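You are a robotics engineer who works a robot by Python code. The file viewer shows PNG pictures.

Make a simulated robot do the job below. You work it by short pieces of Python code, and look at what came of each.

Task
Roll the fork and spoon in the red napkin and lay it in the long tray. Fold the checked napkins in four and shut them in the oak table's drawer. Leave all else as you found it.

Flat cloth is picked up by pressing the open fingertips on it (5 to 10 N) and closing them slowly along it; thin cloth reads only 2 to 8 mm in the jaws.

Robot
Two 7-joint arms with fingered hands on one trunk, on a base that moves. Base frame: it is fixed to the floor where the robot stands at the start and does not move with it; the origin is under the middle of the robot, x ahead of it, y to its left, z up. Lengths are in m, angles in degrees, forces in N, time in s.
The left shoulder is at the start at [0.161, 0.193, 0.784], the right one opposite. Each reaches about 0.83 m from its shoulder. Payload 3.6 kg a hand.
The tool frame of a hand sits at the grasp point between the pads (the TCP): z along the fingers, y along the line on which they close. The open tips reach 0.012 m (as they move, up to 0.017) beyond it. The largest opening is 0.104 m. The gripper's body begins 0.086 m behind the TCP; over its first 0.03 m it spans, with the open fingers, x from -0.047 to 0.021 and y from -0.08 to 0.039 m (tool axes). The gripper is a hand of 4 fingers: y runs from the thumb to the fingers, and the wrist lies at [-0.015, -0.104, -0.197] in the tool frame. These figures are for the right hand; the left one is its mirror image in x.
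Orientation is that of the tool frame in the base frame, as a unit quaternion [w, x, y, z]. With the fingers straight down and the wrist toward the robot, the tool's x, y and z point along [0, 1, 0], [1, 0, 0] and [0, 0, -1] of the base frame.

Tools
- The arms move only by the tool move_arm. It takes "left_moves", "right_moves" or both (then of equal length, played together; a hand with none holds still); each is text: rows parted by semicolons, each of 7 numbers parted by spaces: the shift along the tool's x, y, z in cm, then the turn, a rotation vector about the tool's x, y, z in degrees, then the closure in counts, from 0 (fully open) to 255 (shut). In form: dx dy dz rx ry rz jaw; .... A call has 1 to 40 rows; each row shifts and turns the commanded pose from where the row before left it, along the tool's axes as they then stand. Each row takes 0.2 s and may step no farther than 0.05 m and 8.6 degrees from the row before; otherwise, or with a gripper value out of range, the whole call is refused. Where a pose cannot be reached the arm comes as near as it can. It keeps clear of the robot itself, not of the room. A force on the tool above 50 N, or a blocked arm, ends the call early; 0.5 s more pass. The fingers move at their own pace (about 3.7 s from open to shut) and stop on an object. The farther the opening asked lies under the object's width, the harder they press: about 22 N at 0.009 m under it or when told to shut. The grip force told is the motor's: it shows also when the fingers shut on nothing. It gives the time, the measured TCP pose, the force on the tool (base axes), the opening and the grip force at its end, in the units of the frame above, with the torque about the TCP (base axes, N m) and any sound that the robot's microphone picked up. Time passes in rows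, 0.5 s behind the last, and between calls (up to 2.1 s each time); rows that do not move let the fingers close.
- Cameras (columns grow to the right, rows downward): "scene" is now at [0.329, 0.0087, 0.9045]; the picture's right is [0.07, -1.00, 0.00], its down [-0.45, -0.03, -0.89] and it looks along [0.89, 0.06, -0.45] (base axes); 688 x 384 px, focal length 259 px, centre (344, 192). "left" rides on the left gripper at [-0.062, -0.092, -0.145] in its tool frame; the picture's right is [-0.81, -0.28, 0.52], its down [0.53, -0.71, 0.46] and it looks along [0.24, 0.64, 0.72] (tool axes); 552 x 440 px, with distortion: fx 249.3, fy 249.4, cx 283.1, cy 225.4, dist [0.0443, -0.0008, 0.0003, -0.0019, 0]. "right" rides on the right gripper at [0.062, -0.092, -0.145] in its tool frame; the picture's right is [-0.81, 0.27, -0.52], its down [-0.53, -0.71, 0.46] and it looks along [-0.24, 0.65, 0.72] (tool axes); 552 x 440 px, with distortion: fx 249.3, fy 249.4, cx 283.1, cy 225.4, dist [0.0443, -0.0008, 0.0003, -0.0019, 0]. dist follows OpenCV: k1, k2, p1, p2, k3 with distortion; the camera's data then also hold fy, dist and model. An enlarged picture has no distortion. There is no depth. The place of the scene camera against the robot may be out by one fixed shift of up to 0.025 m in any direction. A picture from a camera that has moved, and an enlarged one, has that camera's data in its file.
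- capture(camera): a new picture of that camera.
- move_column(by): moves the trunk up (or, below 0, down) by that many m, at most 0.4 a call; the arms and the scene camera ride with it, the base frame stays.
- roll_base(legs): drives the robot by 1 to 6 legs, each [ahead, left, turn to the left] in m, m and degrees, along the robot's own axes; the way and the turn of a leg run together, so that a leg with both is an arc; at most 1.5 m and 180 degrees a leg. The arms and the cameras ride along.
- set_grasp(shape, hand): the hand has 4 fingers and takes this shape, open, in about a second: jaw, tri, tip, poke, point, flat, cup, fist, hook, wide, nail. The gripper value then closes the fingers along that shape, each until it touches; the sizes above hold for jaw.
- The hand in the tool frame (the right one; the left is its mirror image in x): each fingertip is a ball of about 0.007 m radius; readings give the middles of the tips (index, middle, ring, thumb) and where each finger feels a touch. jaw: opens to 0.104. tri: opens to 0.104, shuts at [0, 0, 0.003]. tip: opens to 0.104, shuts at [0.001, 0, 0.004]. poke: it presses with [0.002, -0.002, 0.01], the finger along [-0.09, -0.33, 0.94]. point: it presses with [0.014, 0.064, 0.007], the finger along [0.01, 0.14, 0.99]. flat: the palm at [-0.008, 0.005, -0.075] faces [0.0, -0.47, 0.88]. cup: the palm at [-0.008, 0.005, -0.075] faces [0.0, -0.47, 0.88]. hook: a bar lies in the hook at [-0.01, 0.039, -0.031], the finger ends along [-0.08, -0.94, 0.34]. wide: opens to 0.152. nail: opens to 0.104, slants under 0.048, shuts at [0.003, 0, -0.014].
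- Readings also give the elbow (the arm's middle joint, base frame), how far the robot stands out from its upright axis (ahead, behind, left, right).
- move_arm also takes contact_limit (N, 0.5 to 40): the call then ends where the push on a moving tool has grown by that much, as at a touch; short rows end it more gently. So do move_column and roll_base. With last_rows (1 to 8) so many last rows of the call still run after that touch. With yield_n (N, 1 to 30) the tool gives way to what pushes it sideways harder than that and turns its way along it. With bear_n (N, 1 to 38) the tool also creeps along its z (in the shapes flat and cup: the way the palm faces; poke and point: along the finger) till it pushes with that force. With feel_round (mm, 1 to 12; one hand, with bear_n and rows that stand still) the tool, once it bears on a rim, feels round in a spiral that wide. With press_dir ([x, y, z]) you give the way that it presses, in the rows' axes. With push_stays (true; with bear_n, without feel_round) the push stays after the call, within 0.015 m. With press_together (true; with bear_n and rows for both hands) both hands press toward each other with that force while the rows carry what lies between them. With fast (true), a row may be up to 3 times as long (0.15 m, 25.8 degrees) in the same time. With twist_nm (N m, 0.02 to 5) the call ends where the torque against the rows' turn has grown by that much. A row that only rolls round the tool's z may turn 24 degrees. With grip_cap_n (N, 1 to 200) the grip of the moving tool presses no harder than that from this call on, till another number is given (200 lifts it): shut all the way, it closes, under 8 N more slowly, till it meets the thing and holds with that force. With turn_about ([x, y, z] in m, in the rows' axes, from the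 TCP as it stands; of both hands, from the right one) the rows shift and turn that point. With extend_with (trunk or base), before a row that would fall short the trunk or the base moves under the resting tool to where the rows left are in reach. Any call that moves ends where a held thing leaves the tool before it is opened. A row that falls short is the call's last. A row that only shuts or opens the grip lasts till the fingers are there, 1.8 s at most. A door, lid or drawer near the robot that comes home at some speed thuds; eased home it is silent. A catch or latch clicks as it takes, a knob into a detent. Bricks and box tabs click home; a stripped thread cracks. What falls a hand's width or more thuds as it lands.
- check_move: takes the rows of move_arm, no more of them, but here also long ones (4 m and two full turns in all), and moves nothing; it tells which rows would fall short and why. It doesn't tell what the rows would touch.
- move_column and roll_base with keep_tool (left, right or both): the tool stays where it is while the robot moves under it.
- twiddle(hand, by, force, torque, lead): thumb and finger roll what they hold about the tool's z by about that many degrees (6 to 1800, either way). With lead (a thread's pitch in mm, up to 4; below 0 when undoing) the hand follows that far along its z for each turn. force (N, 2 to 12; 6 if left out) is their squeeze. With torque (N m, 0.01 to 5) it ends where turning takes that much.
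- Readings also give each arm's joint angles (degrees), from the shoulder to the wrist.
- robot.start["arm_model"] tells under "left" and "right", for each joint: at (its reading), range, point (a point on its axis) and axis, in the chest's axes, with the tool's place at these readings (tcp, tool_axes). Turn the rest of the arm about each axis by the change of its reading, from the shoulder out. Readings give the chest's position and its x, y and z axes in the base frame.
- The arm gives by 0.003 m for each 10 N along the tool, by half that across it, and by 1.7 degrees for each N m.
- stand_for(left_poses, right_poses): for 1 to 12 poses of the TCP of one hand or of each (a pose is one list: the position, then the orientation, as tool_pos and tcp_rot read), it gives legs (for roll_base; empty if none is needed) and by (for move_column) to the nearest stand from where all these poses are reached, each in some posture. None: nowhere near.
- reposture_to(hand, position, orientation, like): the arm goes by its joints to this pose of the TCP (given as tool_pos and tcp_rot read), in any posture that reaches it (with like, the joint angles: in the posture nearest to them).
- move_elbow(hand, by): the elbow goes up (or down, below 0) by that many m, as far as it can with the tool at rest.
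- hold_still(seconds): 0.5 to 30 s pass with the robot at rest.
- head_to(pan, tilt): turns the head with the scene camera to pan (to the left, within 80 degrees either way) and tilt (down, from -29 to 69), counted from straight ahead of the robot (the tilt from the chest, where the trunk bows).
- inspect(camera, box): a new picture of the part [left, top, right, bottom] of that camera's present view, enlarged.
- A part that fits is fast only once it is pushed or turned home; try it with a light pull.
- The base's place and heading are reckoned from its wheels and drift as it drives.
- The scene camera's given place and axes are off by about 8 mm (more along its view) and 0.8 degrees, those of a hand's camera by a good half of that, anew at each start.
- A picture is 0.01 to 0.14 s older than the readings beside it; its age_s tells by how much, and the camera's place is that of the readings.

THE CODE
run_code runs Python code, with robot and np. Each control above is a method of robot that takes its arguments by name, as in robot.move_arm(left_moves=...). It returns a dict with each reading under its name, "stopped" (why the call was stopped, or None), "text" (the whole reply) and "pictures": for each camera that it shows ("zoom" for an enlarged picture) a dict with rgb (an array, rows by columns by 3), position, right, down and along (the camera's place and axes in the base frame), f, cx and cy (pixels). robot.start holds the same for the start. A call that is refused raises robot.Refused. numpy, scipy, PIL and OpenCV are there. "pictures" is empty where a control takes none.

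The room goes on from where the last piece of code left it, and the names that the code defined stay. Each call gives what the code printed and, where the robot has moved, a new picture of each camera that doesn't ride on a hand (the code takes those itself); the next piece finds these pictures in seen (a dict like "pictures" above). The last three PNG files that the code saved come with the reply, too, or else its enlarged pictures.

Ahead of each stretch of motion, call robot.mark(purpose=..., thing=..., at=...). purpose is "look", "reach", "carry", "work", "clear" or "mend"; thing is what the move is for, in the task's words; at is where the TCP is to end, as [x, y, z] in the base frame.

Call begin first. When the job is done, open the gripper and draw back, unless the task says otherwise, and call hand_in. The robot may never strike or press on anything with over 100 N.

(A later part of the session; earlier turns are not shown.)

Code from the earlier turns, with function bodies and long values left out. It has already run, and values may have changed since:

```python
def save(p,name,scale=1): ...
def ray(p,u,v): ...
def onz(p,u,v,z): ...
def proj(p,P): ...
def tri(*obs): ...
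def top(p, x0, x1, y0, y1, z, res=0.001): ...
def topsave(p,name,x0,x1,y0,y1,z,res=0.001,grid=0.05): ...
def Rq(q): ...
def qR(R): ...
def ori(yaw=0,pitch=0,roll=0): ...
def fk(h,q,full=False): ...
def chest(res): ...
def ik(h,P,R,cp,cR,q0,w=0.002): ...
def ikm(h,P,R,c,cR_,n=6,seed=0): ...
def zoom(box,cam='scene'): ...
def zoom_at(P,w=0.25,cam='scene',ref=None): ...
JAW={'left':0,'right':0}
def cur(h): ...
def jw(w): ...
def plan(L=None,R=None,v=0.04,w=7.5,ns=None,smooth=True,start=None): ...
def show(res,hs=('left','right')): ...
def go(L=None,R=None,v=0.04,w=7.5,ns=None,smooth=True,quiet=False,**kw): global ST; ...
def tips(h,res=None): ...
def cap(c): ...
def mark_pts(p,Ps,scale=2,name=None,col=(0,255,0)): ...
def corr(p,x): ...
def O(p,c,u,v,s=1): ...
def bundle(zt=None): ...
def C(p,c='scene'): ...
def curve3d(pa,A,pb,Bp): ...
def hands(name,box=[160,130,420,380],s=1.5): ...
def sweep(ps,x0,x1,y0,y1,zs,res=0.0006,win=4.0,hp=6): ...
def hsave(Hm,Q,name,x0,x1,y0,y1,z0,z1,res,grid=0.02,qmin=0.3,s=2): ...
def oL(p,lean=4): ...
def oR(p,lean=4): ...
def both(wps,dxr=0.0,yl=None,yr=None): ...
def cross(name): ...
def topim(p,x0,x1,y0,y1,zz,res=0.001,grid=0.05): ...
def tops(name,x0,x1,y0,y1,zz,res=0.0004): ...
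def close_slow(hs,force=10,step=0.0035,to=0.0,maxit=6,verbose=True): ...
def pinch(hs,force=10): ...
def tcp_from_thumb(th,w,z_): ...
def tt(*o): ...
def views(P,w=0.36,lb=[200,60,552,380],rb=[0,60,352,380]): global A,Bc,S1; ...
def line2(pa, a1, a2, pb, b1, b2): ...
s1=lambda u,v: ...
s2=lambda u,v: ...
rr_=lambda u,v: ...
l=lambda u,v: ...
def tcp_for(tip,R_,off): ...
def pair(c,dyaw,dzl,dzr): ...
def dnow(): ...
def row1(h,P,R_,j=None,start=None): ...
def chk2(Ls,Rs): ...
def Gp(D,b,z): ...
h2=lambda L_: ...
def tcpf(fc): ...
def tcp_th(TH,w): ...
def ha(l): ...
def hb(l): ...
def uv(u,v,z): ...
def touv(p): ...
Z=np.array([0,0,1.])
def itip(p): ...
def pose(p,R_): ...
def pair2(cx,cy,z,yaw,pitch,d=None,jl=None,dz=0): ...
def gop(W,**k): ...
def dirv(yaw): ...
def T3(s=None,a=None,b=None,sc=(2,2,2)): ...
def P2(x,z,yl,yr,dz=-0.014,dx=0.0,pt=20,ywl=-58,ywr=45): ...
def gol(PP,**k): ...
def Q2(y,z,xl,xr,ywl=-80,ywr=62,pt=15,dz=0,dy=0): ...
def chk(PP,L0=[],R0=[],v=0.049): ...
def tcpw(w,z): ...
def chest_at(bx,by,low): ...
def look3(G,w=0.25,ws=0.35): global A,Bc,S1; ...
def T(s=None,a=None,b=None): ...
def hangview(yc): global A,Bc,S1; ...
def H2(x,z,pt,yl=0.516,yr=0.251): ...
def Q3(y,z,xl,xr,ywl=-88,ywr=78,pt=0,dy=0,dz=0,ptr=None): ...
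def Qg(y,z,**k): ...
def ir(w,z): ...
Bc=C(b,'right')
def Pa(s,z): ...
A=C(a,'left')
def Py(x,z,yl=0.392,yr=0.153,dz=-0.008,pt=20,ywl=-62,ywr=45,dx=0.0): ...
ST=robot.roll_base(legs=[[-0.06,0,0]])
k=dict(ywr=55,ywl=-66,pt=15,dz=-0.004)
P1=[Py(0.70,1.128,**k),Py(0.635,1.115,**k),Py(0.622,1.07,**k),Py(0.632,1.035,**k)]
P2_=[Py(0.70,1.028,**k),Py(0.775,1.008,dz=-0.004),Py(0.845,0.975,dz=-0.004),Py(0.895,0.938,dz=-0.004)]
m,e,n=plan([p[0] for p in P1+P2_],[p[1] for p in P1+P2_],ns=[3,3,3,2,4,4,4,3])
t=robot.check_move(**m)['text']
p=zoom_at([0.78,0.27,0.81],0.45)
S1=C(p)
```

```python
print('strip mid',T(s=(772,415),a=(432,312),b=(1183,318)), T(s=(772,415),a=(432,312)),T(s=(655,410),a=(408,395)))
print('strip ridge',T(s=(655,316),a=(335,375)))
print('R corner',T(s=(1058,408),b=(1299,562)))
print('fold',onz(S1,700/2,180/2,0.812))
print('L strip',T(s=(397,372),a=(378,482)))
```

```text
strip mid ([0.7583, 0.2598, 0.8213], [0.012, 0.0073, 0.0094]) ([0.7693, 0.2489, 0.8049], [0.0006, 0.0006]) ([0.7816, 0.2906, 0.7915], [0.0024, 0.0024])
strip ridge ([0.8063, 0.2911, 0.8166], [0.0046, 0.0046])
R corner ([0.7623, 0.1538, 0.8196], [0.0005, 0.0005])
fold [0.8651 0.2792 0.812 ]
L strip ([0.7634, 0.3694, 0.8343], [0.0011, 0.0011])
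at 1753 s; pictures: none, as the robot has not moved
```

```python
print(T(s=(540,397),a=(408,395)),T(s=(655,410),a=(432,312)),T(s=(772,415),a=(445,245)))
print(T(s=(540,307),a=(338,375)),T(s=(655,316),a=(368,293)))
print(T(s=(772,415),b=(1187,322)),T(s=(655,410),b=(1165,262)))
```

```text
([0.7611, 0.3236, 0.8263], [0.0002, 0.0002]) ([0.7522, 0.2847, 0.8328], [0.0001, 0.0001]) ([0.7478, 0.2467, 0.8377], [0.0002, 0.0002])
([0.7825, 0.3235, 0.8467], [0.0001, 0.0001]) ([0.7733, 0.2846, 0.8535], [0.0009, 0.0009])
([0.743, 0.2462, 0.8442], [0.0003, 0.0003]) ([0.7472, 0.2837, 0.8404], [0.0, 0.0])
at 1753 s; pictures: none, as the robot has not moved
```

```python
robot.mark(purpose='work',thing='yellow checked napkin',at=[0.741,0.40,0.82])
PP=[(([0.74,0.388,0.853],ori(-62,10),None),([0.745,0.147,0.853],ori(45,10),None)),
    (([0.728,0.385,0.842],ori(-62,9),None),([0.733,0.144,0.843],ori(45,9),None)),
    (([0.733,0.392,0.829],ori(-62,7),None),([0.743,0.150,0.829],ori(45,7),None)),
    (([0.740,0.399,0.819],ori(-62,5),None),([0.752,0.156,0.8195],ori(45,5),None))]
r=gol(PP,ns=[3,2,3,3]); print(ST['left_fingertips'],ST['right_fingertips'])
look3([0.76,0.27,0.81],0.4,0.45)
```

```text
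t 1755.1 stopped: None
left [0.7409, 0.3982, 0.8188] ypr [-62.    5.3  -0. ] F [0.4, -0.4, 2.1] w 0.0027 g 19.8 q [51, 47, -54, 82, 90, -45, -53]
right [0.7526, 0.1554, 0.8193] ypr [45.1  5.5  0. ] F [-0.3, -0.5, 0.5] w 0.0064 g 19.8 q [86, 37, -111, 92, 32, -22, 50]
  > left joints allow a turn about the tool's z of: [130.0, -250.0]
  > right joints allow a turn about the tool's z of: [190.0, -20.0]
  > stops so far: 1, the hardest at 62 N
[[-0.0063, 0.0079, 0.0042], [0.0107, 0.0085, 0.003], [0.0262, 0.0041, 0.0004], [-0.0017, -0.0008, -0.0003]] [[0.0065, 0.0097, 0.0025], [-0.011, 0.009, 0.0024], [-0.028, 0.0053, -0.0008], [0.0005, -0.0031, -0.0001]]
at 1755 s; pictures: scene, h.png, z.png
```

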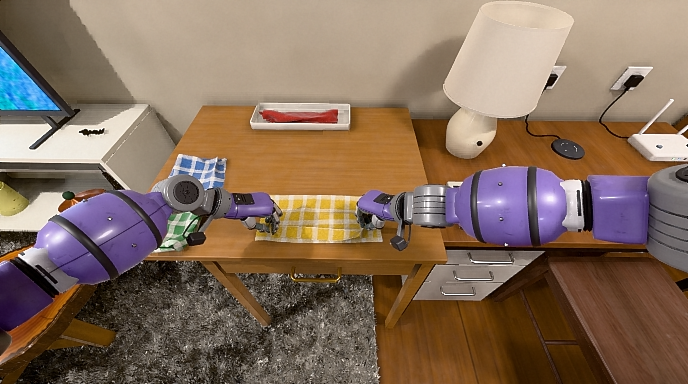

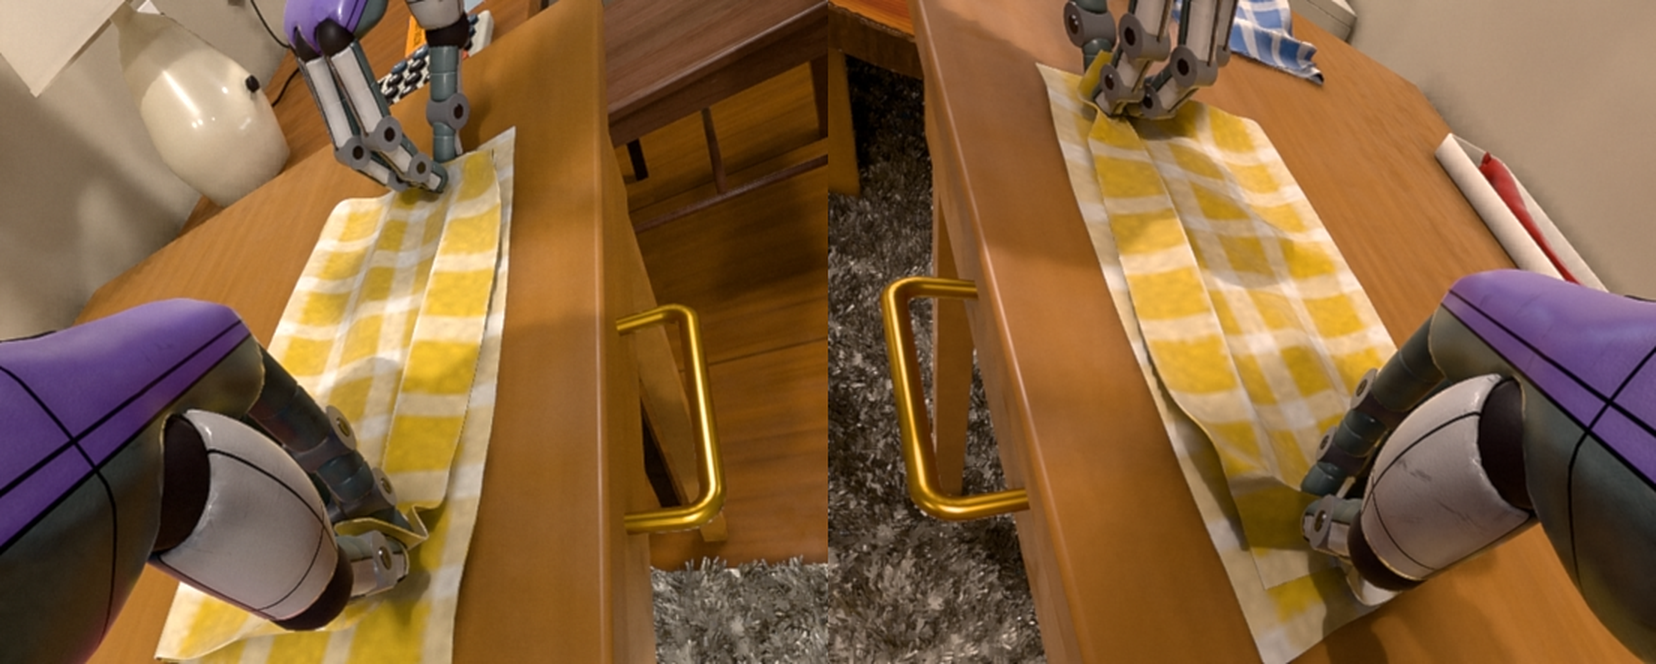

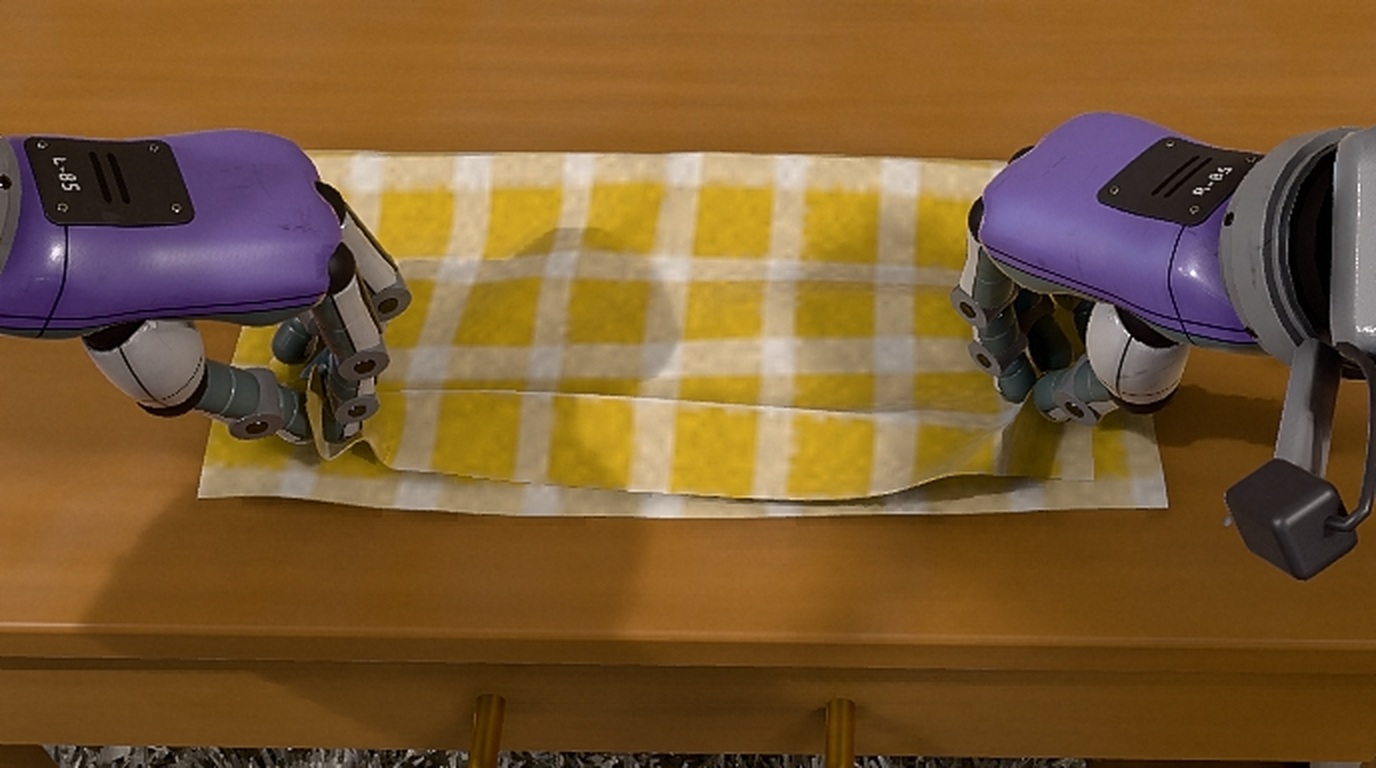

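```python
robot.mark(purpose='work',thing='yellow checked napkin',at=[0.72,0.44,0.814])
dl,dr=dirv(-62),dirv(45)
pl=np.array([0.741,0.3985,0.8145]); pr=np.array([0.7526,0.1555,0.8135])
r=go(L=[(pl,ori(-62,0),None)],R=[(pr,ori(45,2.5),None)],ns=[3],quiet=True); show(r,['left','right'])
JAW['left']=jw(0.003); JAW['right']=jw(0.0064)
r=go(L=[(pl-dl*0.012,ori(-62,-2),jw(0.03)),(pl-dl*0.05,ori(-62,-3),jw(0.04))],R=[(pr-dr*0.011,None,jw(0.028)),(pr-dr*0.024-Z*0.001,None,jw(0.054))],ns=[7,8],smooth=False)
print(tips('left'),tips('right'))
look3([0.76,0.27,0.81],0.4,0.45)
```

```text
t 1756.2 stopped: None
left [0.7411, 0.3986, 0.8156] ypr [-62.2  -0.3   0.2] F [0.8, -0.6, 4.4] w 0.0028 g 19.6 q [54, 46, -57, 82, 84, -48, -46]
right [0.7522, 0.1556, 0.8137] ypr [45.1  2.3  0.1] F [-0.1, 0.4, 0.7] w 0.0062 g 20.0 q [89, 34, -114, 90, 38, -23, 48]
  > left joints allow a turn about the tool's z of: [90.0, -230.0]
  > right joints allow a turn about the tool's z of: [170.0, -20.0]
  > stops so far: 1, the hardest at 62 N
t 1759.7 stopped: None
left [0.7171, 0.4433, 0.8141] ypr [-61.8  -2.6  -0.3] F [0.6, -0.4, 3.4] w 0.0407 g 0.1 q [52, 52, -55, 85, 86, -49, -49]
right [0.7365, 0.1386, 0.813] ypr [45.   2.2  0. ] F [0.5, 0.1, 4.2] w 0.0554 g 0.2 q [88, 38, -115, 94, 34, -23, 50]
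  > right_touch: [-, -, -, [0.0035, -0.0408, 0.012]]
  > left joints allow a turn about the tool's z of: [130.0, -250.0]
  > right joints allow a turn about the tool's z of: [190.0, -20.0]
  > stops so far: 1, the hardest at 62 N
[[0.7237 0.4169 0.8085]
 [0.7393 0.4249 0.8088]
 [0.7538 0.4332 0.8126]
 [0.7037 0.4677 0.812 ]] [[0.7555 0.1672 0.8105]
 [0.7685 0.1552 0.8103]
 [0.7808 0.1439 0.8141]
 [0.7115 0.1129 0.8085]]
at 1760 s; pictures: scene, h.png, z.png
```

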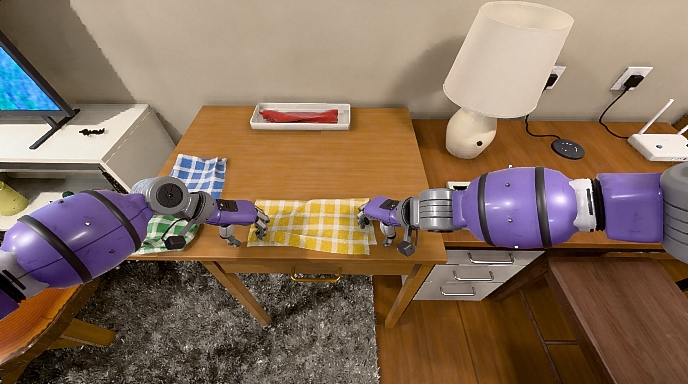

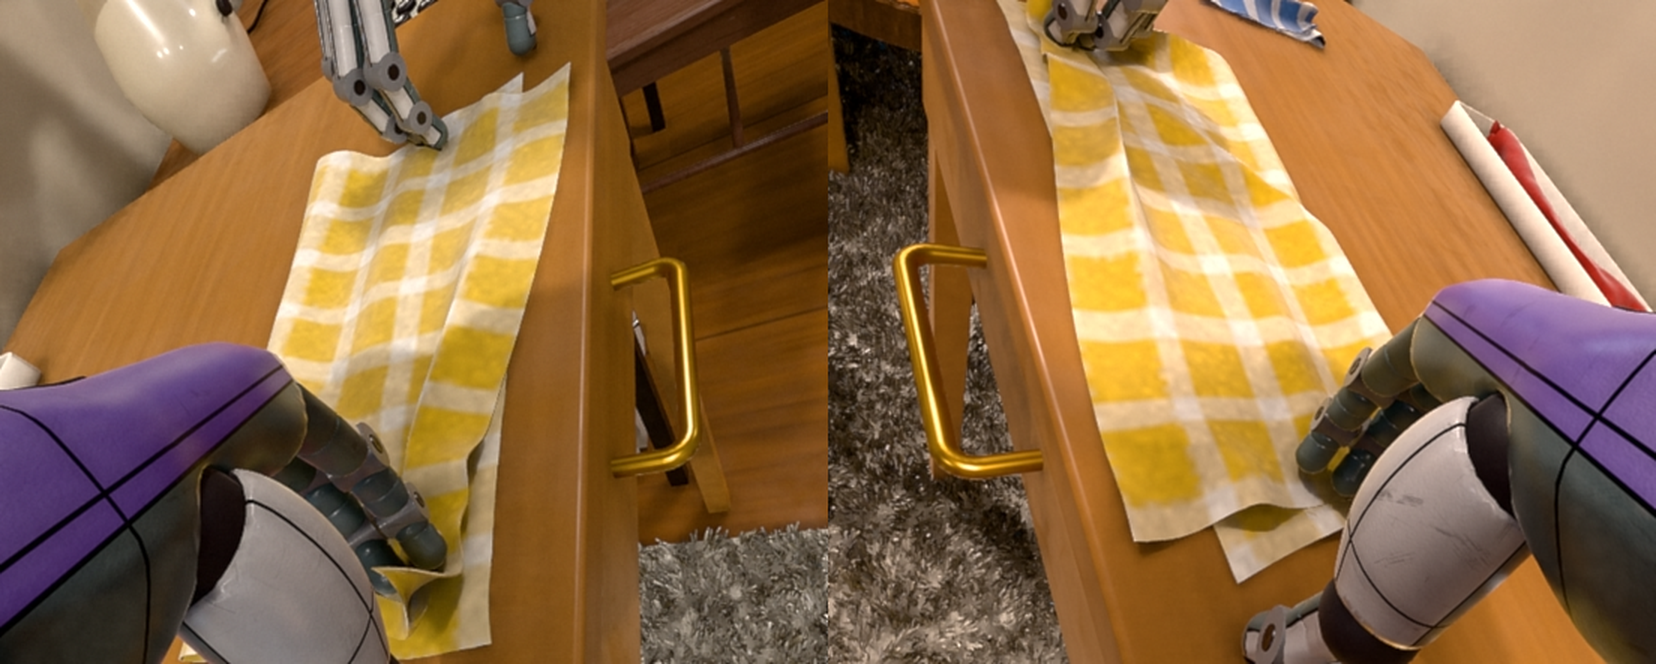

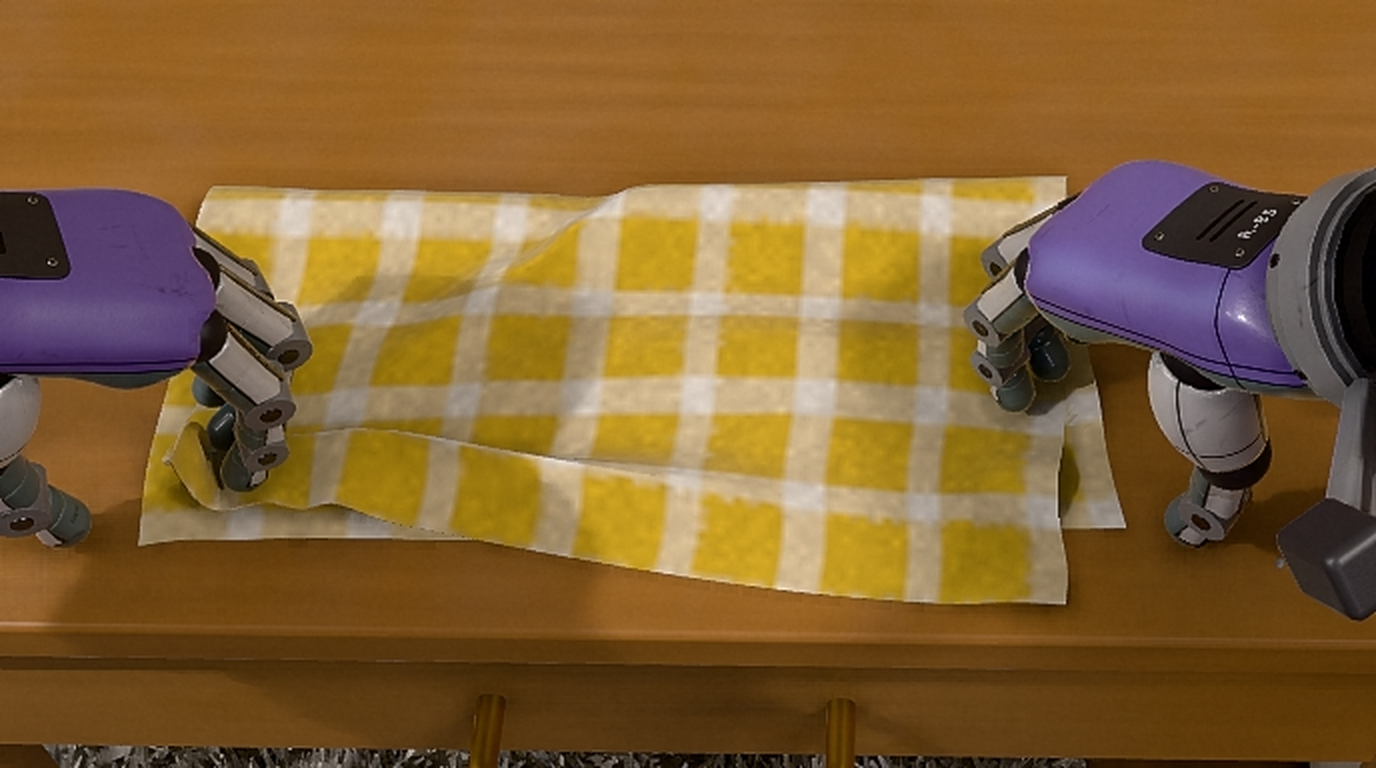

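```python
pr,rr=cur('right'); pl,rl=cur('left')
r=go(R=[(pr+[0.004,0.004,0.0003],ori(45,-2.5),None)],ns=[3],quiet=True); print(ST['right_force'],tips('right'))
r=go(L=[(pl+[-0.003,0.036,0.0003],ori(-66,-3),None)],ns=[8],smooth=False); print(tips('left'))
robot.mark(purpose='clear',thing='yellow checked napkin',at=[0.74,0.50,0.9])
pr,rr=cur('right'); pl,rl=cur('left')
r=gol([((pl+[0,0.008,0.03],None,None),(pr+Z*0.03,None,None)),(([0.73,0.50,0.92],ori(-80,6),jw(0.049)),([0.69,0.16,0.93],ori(65,8),jw(0.049)))],ns=[2,4])
look3([0.78,0.29,0.81],0.4,0.45)
topsave(S1,'t.png',0.66,0.90,0.10,0.50,0.806,res=0.0004,grid=0.02)
```

```text
[-1.0, -1.6, 3.6] [[0.7598 0.1713 0.8087]
 [0.7728 0.1592 0.8085]
 [0.7853 0.1482 0.8124]
 [0.7165 0.1187 0.8126]]
t 1762.9 stopped: None
left [0.7135, 0.4778, 0.8147] ypr [-66.   -3.    0.1] F [0.8, -2.5, 4.3] w 0.0403 g 0.1 q [51, 54, -53, 80, 93, -53, -60]
  > left joints allow a turn about the tool's z of: [120.0, -260.0]
  > stops so far: 1, the hardest at 62 N
[[0.7182 0.4511 0.8088]
 [0.7355 0.4574 0.809 ]
 [0.7494 0.4651 0.8131]
 [0.7019 0.5031 0.8129]]
t 1764.7 stopped: None
left [0.7305, 0.5005, 0.9188] ypr [-80.    5.8  -0.3] F [0.2, 0.7, 0.4] w 0.0484 g 0.1 q [60, 57, -48, 75, 109, -73, -79]
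right [0.6896, 0.1595, 0.9283] ypr [65.   7.8 -0. ] F [0.0, -1.1, 0.1] w 0.0486 g 0.0 q [114, 42, -130, 113, 53, -12, 31]
  > left joints allow a turn about the tool's z of: [110.0, -220.0]
  > right joints allow a turn about the tool's z of: [150.0, -10.0]
  > stops so far: 1, the hardest at 62 N
at 1765 s; pictures: scene, h.png, z.png, t.png
```

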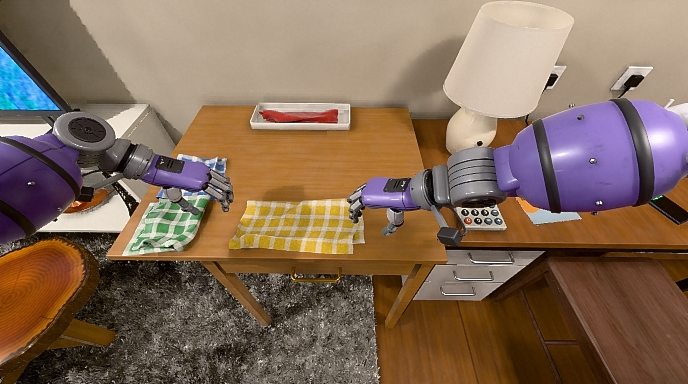

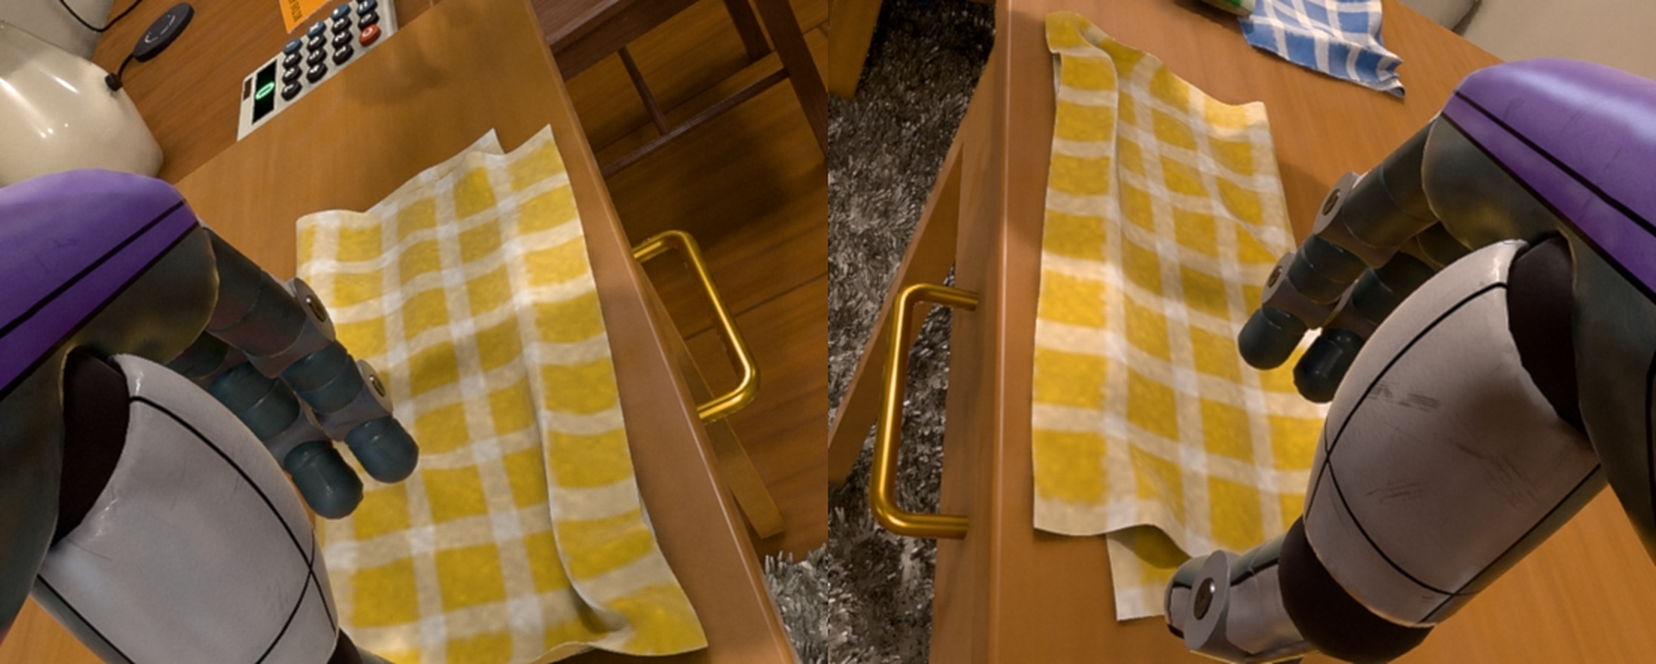

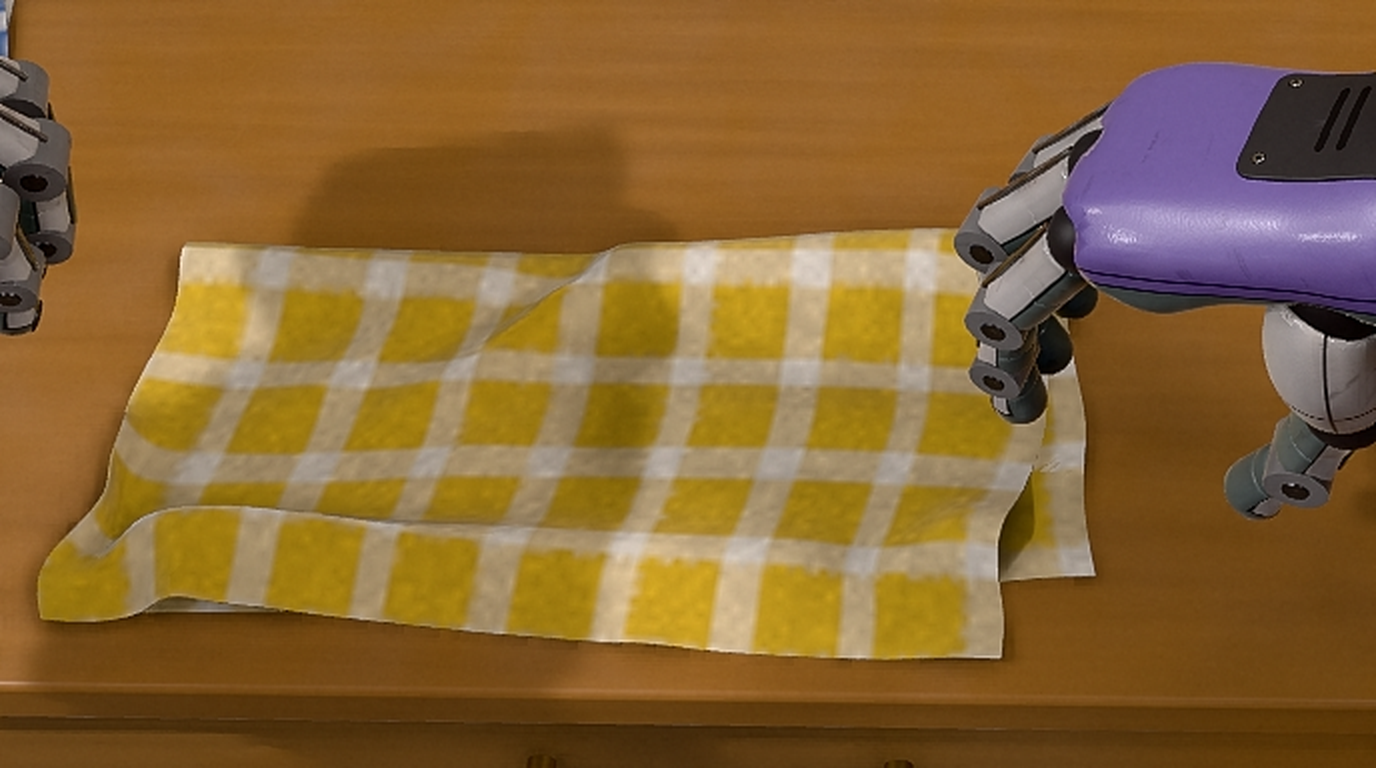

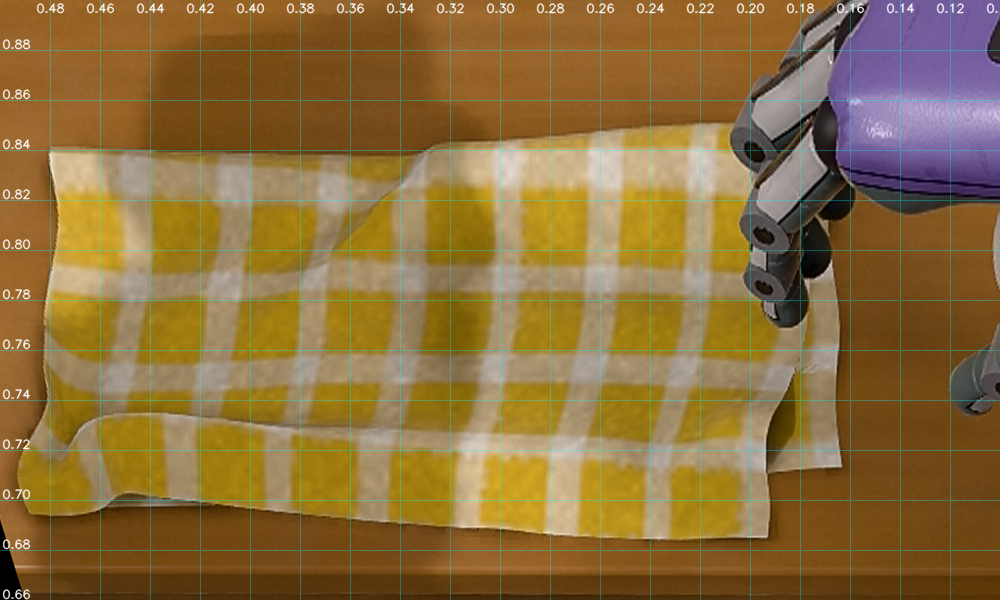

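```python
robot.mark(purpose='reach',thing='yellow checked napkin',at=[0.815,0.437,0.82])
ST=robot.roll_base(legs=[[0.095,0,0]]); show(ST,['left','right'])
L=[([0.817,0.45,0.89],ori(-88,3),jw(0.049)),([0.815,0.437,0.845],ori(-90,1),None)]
R=[([0.735,0.34,0.90],ori(76,4),jw(0.049)),([0.728,0.432,0.848],ori(80,0),None)]
m,e,n=plan(L,R,ns=[6,5]); t=robot.check_move(**m)['text']; print(t[:600])
if 'every row' in t[:30]:
    r=go(L=L,R=R,ns=[6,5]); print(tips('left'),tips('right'))
    look3([0.77,0.44,0.805],0.28,0.4)
```

```text
t 1766.4 stopped: None
left [0.8236, 0.5017, 0.9195] ypr [-80.    5.7  -0.3] F [0.2, 0.7, 0.8] w 0.0486 g 0.0 q [60, 57, -48, 75, 109, -73, -78]
right [0.7822, 0.1603, 0.9284] ypr [64.9  7.8 -0. ] F [-0.3, -1.0, 0.1] w 0.0486 g 0.0 q [114, 42, -131, 113, 53, -12, 32]
  > stops so far: 1, the hardest at 62 N
every row is in reach
left fingertips at the last pose, as now bent (base frame): [[0.809, 0.406, 0.841], [0.826, 0.406, 0.842], [0.843, 0.405, 0.845], [0.815, 0.469, 0.841]]
right fingertips at the last pose, as now bent (base frame): [[0.728, 0.463, 0.844], [0.745, 0.461, 0.844], [0.761, 0.458, 0.848], [0.723, 0.4, 0.845]]
t 1769.6 stopped: None
left [0.8152, 0.4367, 0.8445] ypr [-90.1   1.1  -0.1] F [0.8, 0.6, 0.9] w 0.0486 g 0.0 q [59, 46, -54, 73, 99, -70, -82]
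right [0.7288, 0.4314, 0.8478] ypr [79.6  0.2  0.1] F [-0.2, -0.9, 0.1] w 0.0484 g 0.1 q [90, -4, -113, 77, 67, -29, 16]
  > left joints allow a turn about the tool's z of: [110.0, -80.0]
  > right joints allow a turn about the tool's z of: [100.0, 0.0]
  > stops so far: 1, the hardest at 62 N
[[0.8092 0.4051 0.8412]
 [0.8261 0.4046 0.8417]
 [0.8433 0.4046 0.8457]
 [0.8157 0.4682 0.8409]] [[0.7287 0.4633 0.8433]
 [0.745  0.4612 0.8442]
 [0.7628 0.4577 0.848 ]
 [0.723  0.3997 0.8455]]
at 1770 s; pictures: scene, h.png, z.png
```

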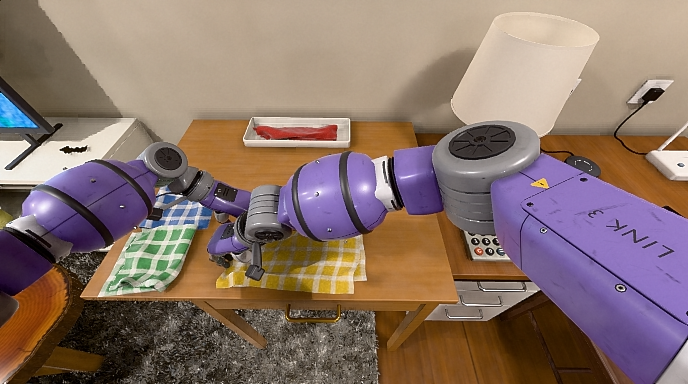

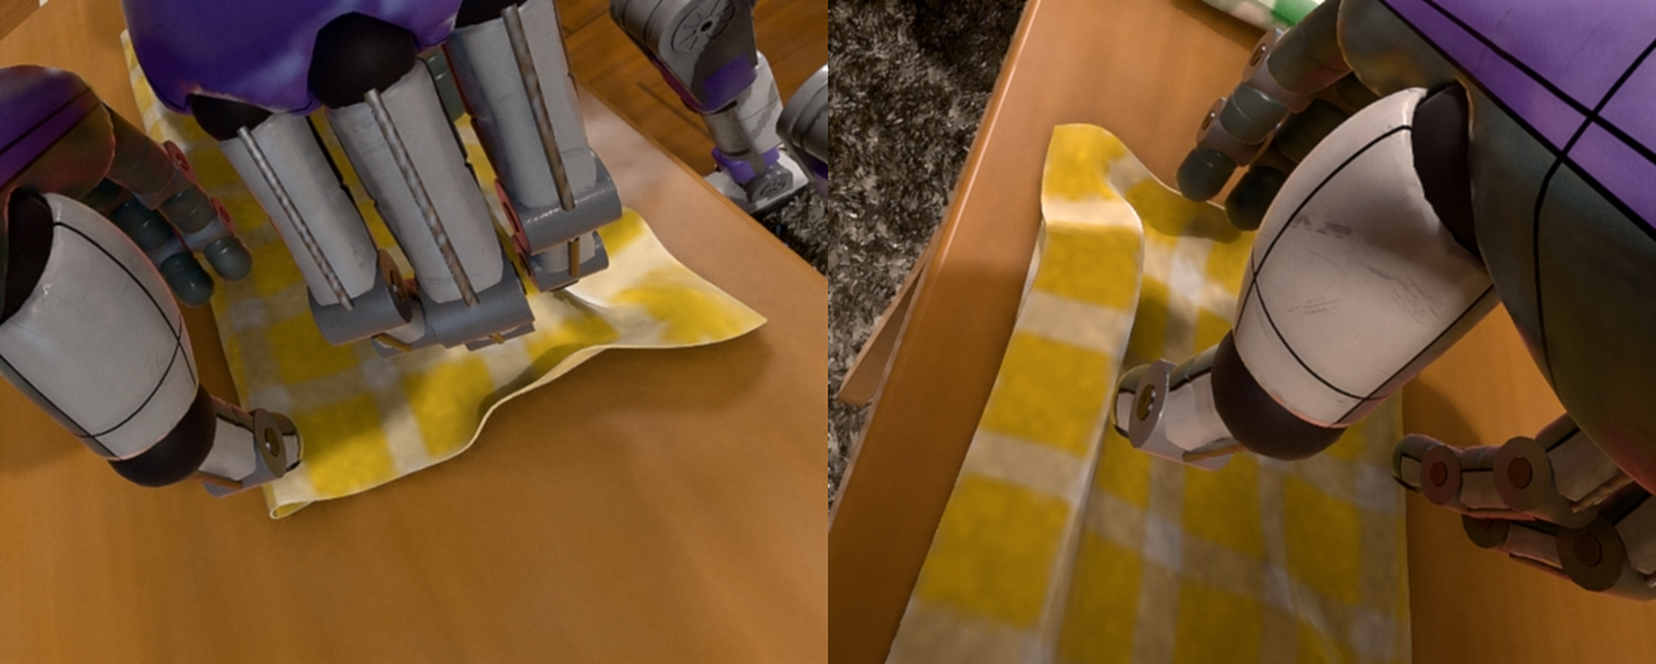

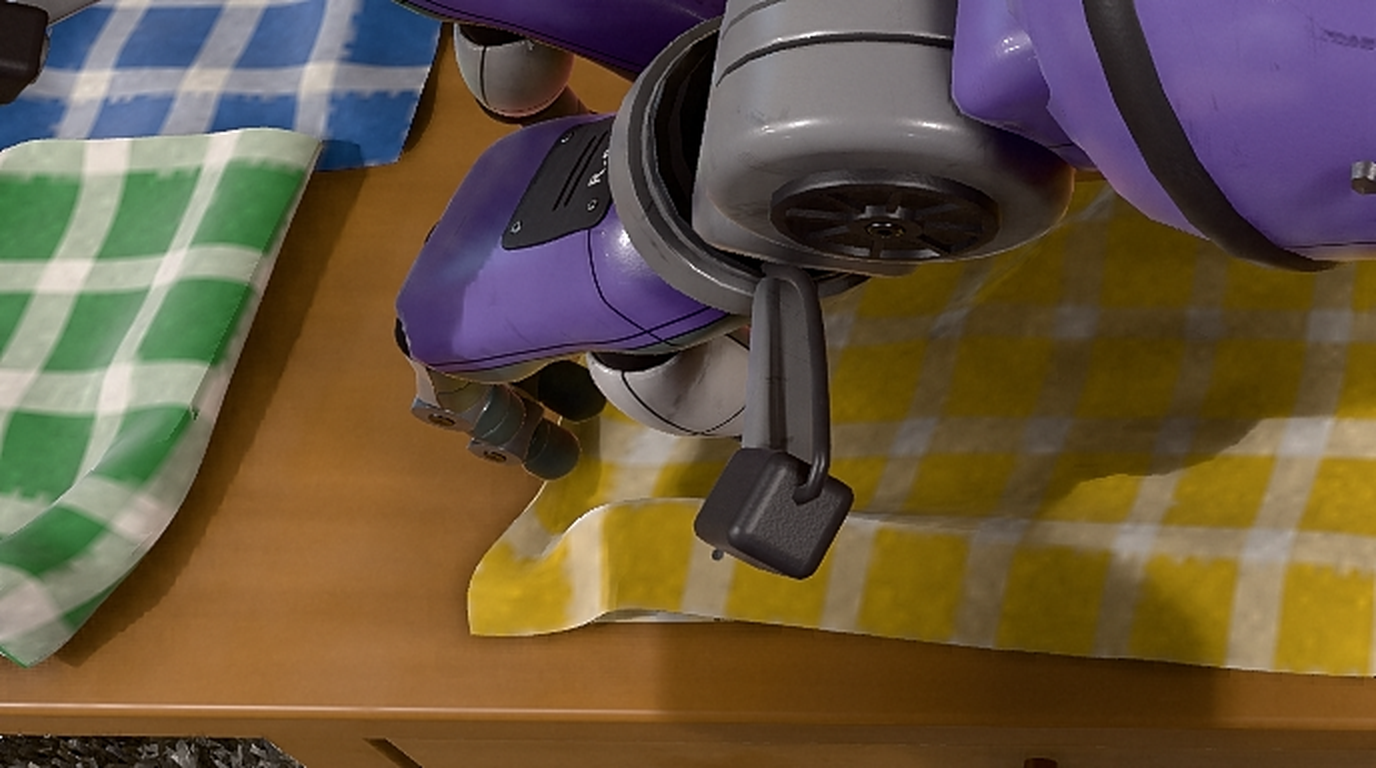

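```python
import inspect as _insp
print(cur('left'), cur('right'))
```

```text
(array([0.8152, 0.4367, 0.8445]), Rotation.from_matrix(array([[ 1.    , -0.002 , -0.002 ],
                            [-0.002 , -0.9998, -0.02  ],
                            [-0.002 ,  0.02  , -0.9998]]))) (array([0.7288, 0.4314, 0.8478]), Rotation.from_matrix(array([[-0.9834,  0.1812, -0.0016],
                            [ 0.1812,  0.9834,  0.0042],
                            [ 0.0024,  0.0038, -1.    ]])))
at 1770 s; pictures: none, as the robot has not moved
```

```python
look3([0.77,0.43,0.805],0.28,0.5)
topsave(S1,'t.png',0.62,0.95,0.10,0.62,0.803,0.0007)
print(tips('left'),tips('right'))
```

```text
[[0.8092 0.4051 0.8412]
 [0.8261 0.4046 0.8417]
 [0.8433 0.4046 0.8457]
 [0.8157 0.4682 0.8409]] [[0.7287 0.4633 0.8433]
 [0.745  0.4612 0.8442]
 [0.7628 0.4577 0.848 ]
 [0.723  0.3997 0.8455]]
at 1770 s; pictures: h.png, z.png, t.png
```

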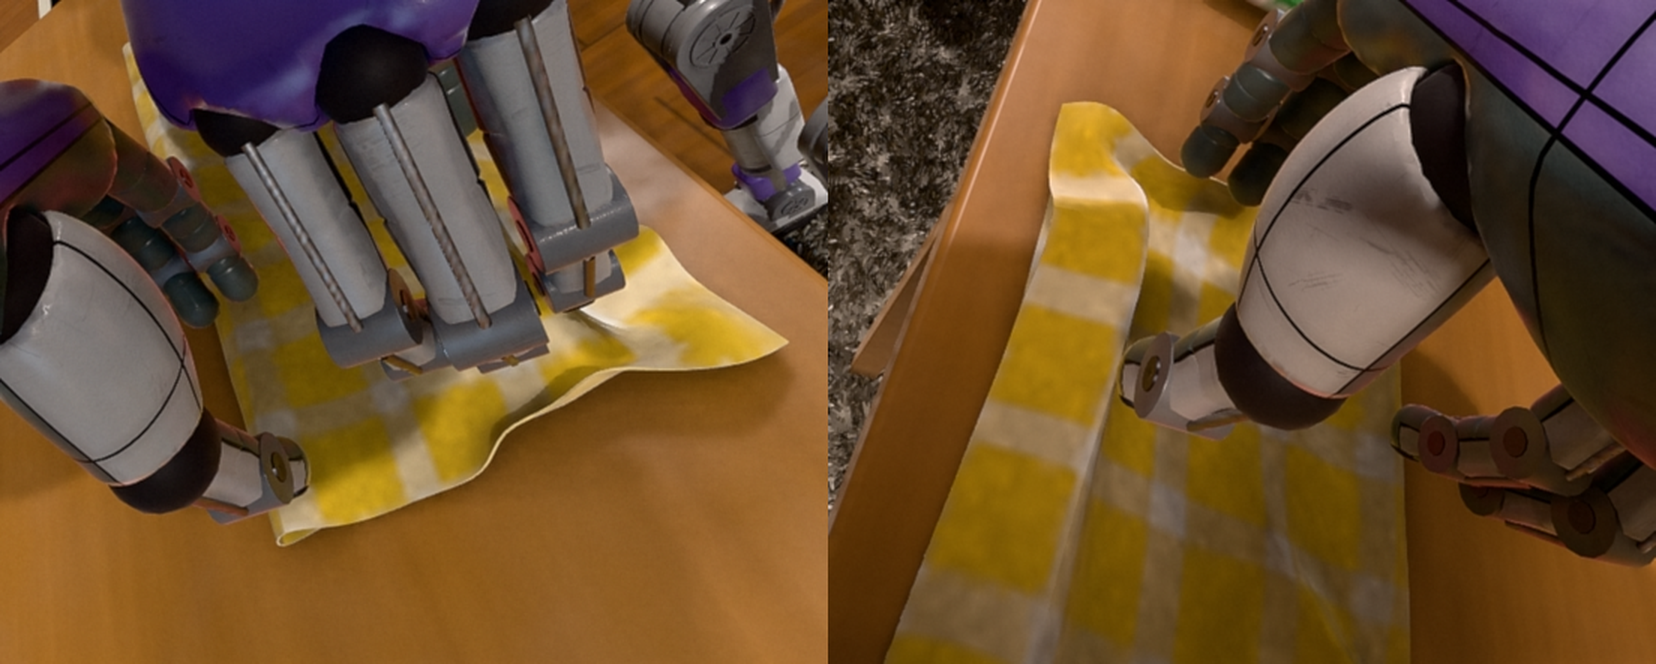

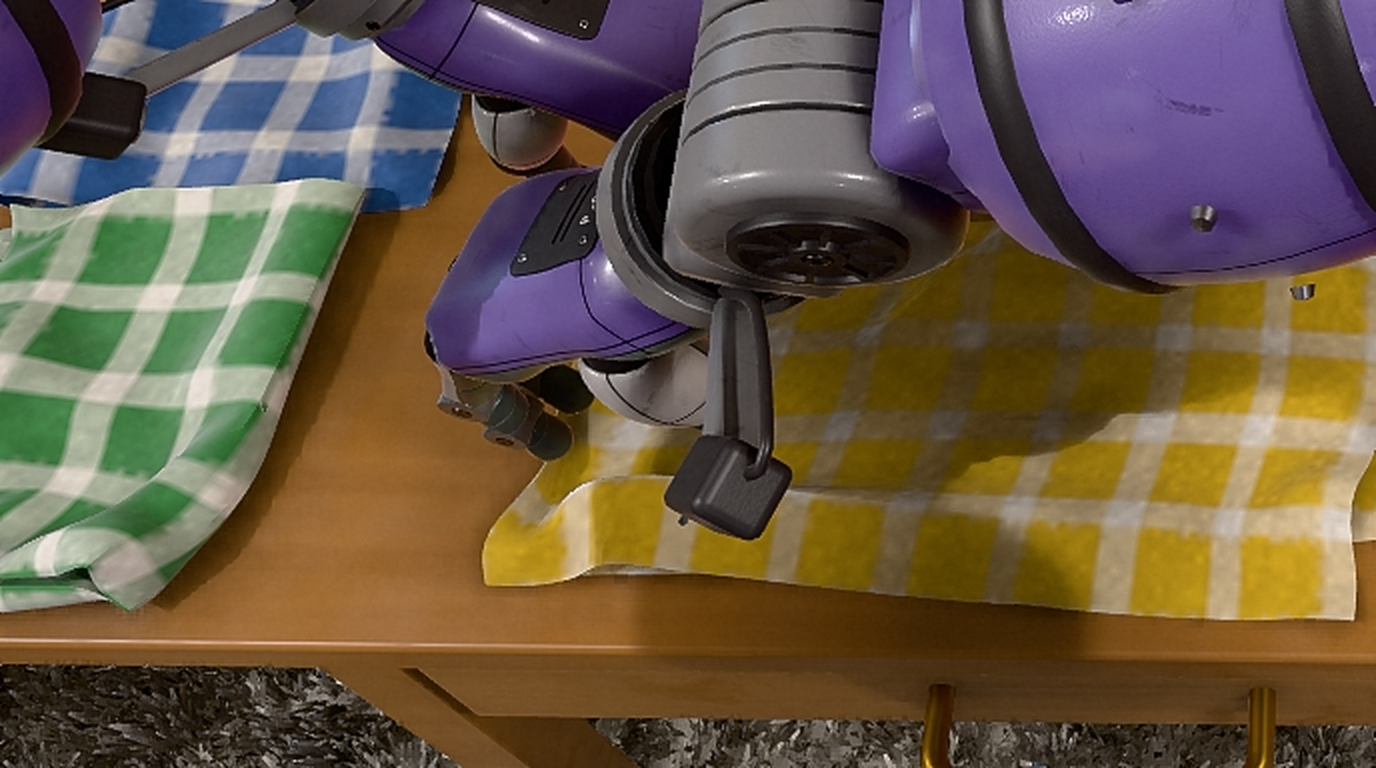

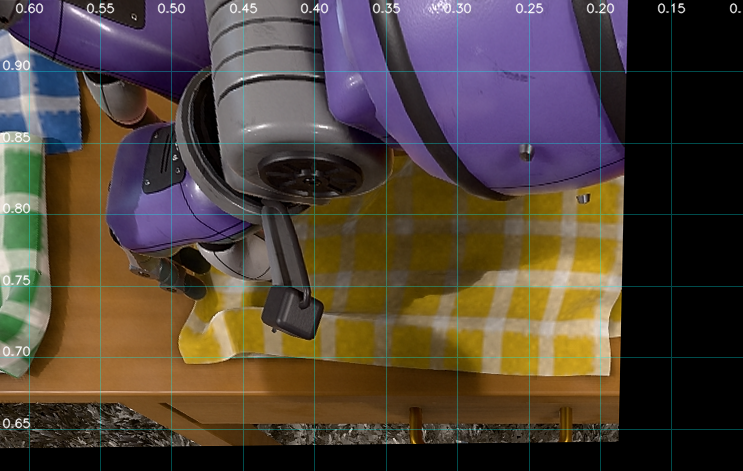

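```python
for u,v,z in [(280,545,0.803),(240,400,0.803),(380,510,0.803),(480,475,0.803),(560,408,0.803),(620,372,0.803),(787,343,0.803),(650,228,0.803)]:
    print((u,v),np.round(onz(A,u/1.5,v/1.5,z),3))
for u,v,z in [(1063,103,0.803),(1050,190,0.805),(1145,200,0.815),(1120,330,0.815),(1180,160,0.803),(1408,500,0.803),(1408,640,0.803),(890,660,0.803),(1040,240,0.803)]:
    print((u,v),np.round(onz(Bc,(u-828)/1.5,v/1.5,z),3))
```

```text
(280, 545) [0.84  0.474 0.803]
(240, 400) [0.839 0.421 0.803]
(380, 510) [0.806 0.478 0.803]
(480, 475) [0.775 0.482 0.803]
(560, 408) [0.747 0.476 0.803]
(620, 372) [0.729 0.474 0.803]
(787, 343) [0.694 0.486 0.803]
(650, 228) [0.697 0.442 0.803]
(1063, 103) [0.694 0.491 0.803]
(1050, 190) [0.698 0.457 0.805]
(1145, 200) [0.725 0.46  0.815]
(1120, 330) [0.725 0.418 0.815]
(1180, 160) [0.74  0.488 0.803]
(1408, 500) [0.842 0.396 0.803]
(1408, 640) [0.838 0.358 0.803]
(890, 660) [0.693 0.342 0.803]
(1040, 240) [0.699 0.441 0.803]
at 1770 s; pictures: none, as the robot has not moved
```

```python
robot.mark(purpose='reach',thing='yellow checked napkin',at=[0.735,0.433,0.818])
r=go(L=[([0.819,0.437,0.8185],ori(-90,1,0),None)],R=[([0.735,0.433,0.8185],ori(80,0,0),None)],ns=[5])
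print(tips('left'),tips('right'))
if not r['stopped'] and abs(r['left_force'][2])<10 and abs(r['right_force'][2])<10:
    robot.mark(purpose='work',thing='yellow checked napkin',at=[0.735,0.433,0.815])
    pinch(['left','right'],8)
    look3([0.77,0.43,0.805],0.28,0.5)
```

```text
t 1771.8 stopped: None
left [0.8186, 0.437, 0.8198] ypr [-90.1   0.6  -0.1] F [0.5, 0.4, 0.7] w 0.0486 g 0.1 q [58, 44, -55, 68, 99, -69, -85]
right [0.7348, 0.4324, 0.8181] ypr [80.2 -0.3 -0. ] F [-0.1, -0.9, 0.2] w 0.0484 g 0.0 q [81, -4, -106, 70, 67, -33, 4]
  > left joints allow a turn about the tool's z of: [100.0, -80.0]
  > right joints allow a turn about the tool's z of: [90.0, 0.0]
  > stops so far: 1, the hardest at 62 N
[[0.8126 0.4055 0.8162]
 [0.8295 0.4049 0.8167]
 [0.8467 0.4049 0.8207]
 [0.8191 0.4686 0.8165]] [[0.7343 0.4642 0.8133]
 [0.7506 0.4623 0.8142]
 [0.7685 0.4591 0.818 ]
 [0.7293 0.4007 0.8161]]
t 1779.1 stopped: None
left [0.8186, 0.4363, 0.8114] ypr [-90.    1.1   0. ] F [-1.2, 1.2, 8.6] w 0.007 g 22.0 q [58, 42, -54, 66, 99, -69, -87]
right [0.7345, 0.4341, 0.8116] ypr [80.2  0.2  0. ] F [0.8, -0.6, 7.9] w 0.0078 g 22.0 q [80, -5, -106, 68, 67, -32, 2]
  > left_mean force: [0.47, 0.28, 8.16]
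  > right_mean force: [0.14, -0.62, 8.01]
  > left joints allow a turn about the tool's z of: [100.0, -80.0]
  > right joints allow a turn about the tool's z of: [0.0, 0.0]
  > stops so far: 1, the hardest at 62 N
[[-0.0061, 0.0096, 0.0036], [0.0123, 0.0098, 0.0017], [0.0276, 0.0069, -0.0001], [-0.001, -0.0026, 0.0013]]
[[0.0054, 0.0086, 0.004], [-0.0113, 0.0111, 0.0029], [-0.0285, 0.0069, -0.0004], [0.0004, -0.0044, 0.0012]]
at 1779 s; pictures: scene, h.png, z.png
```

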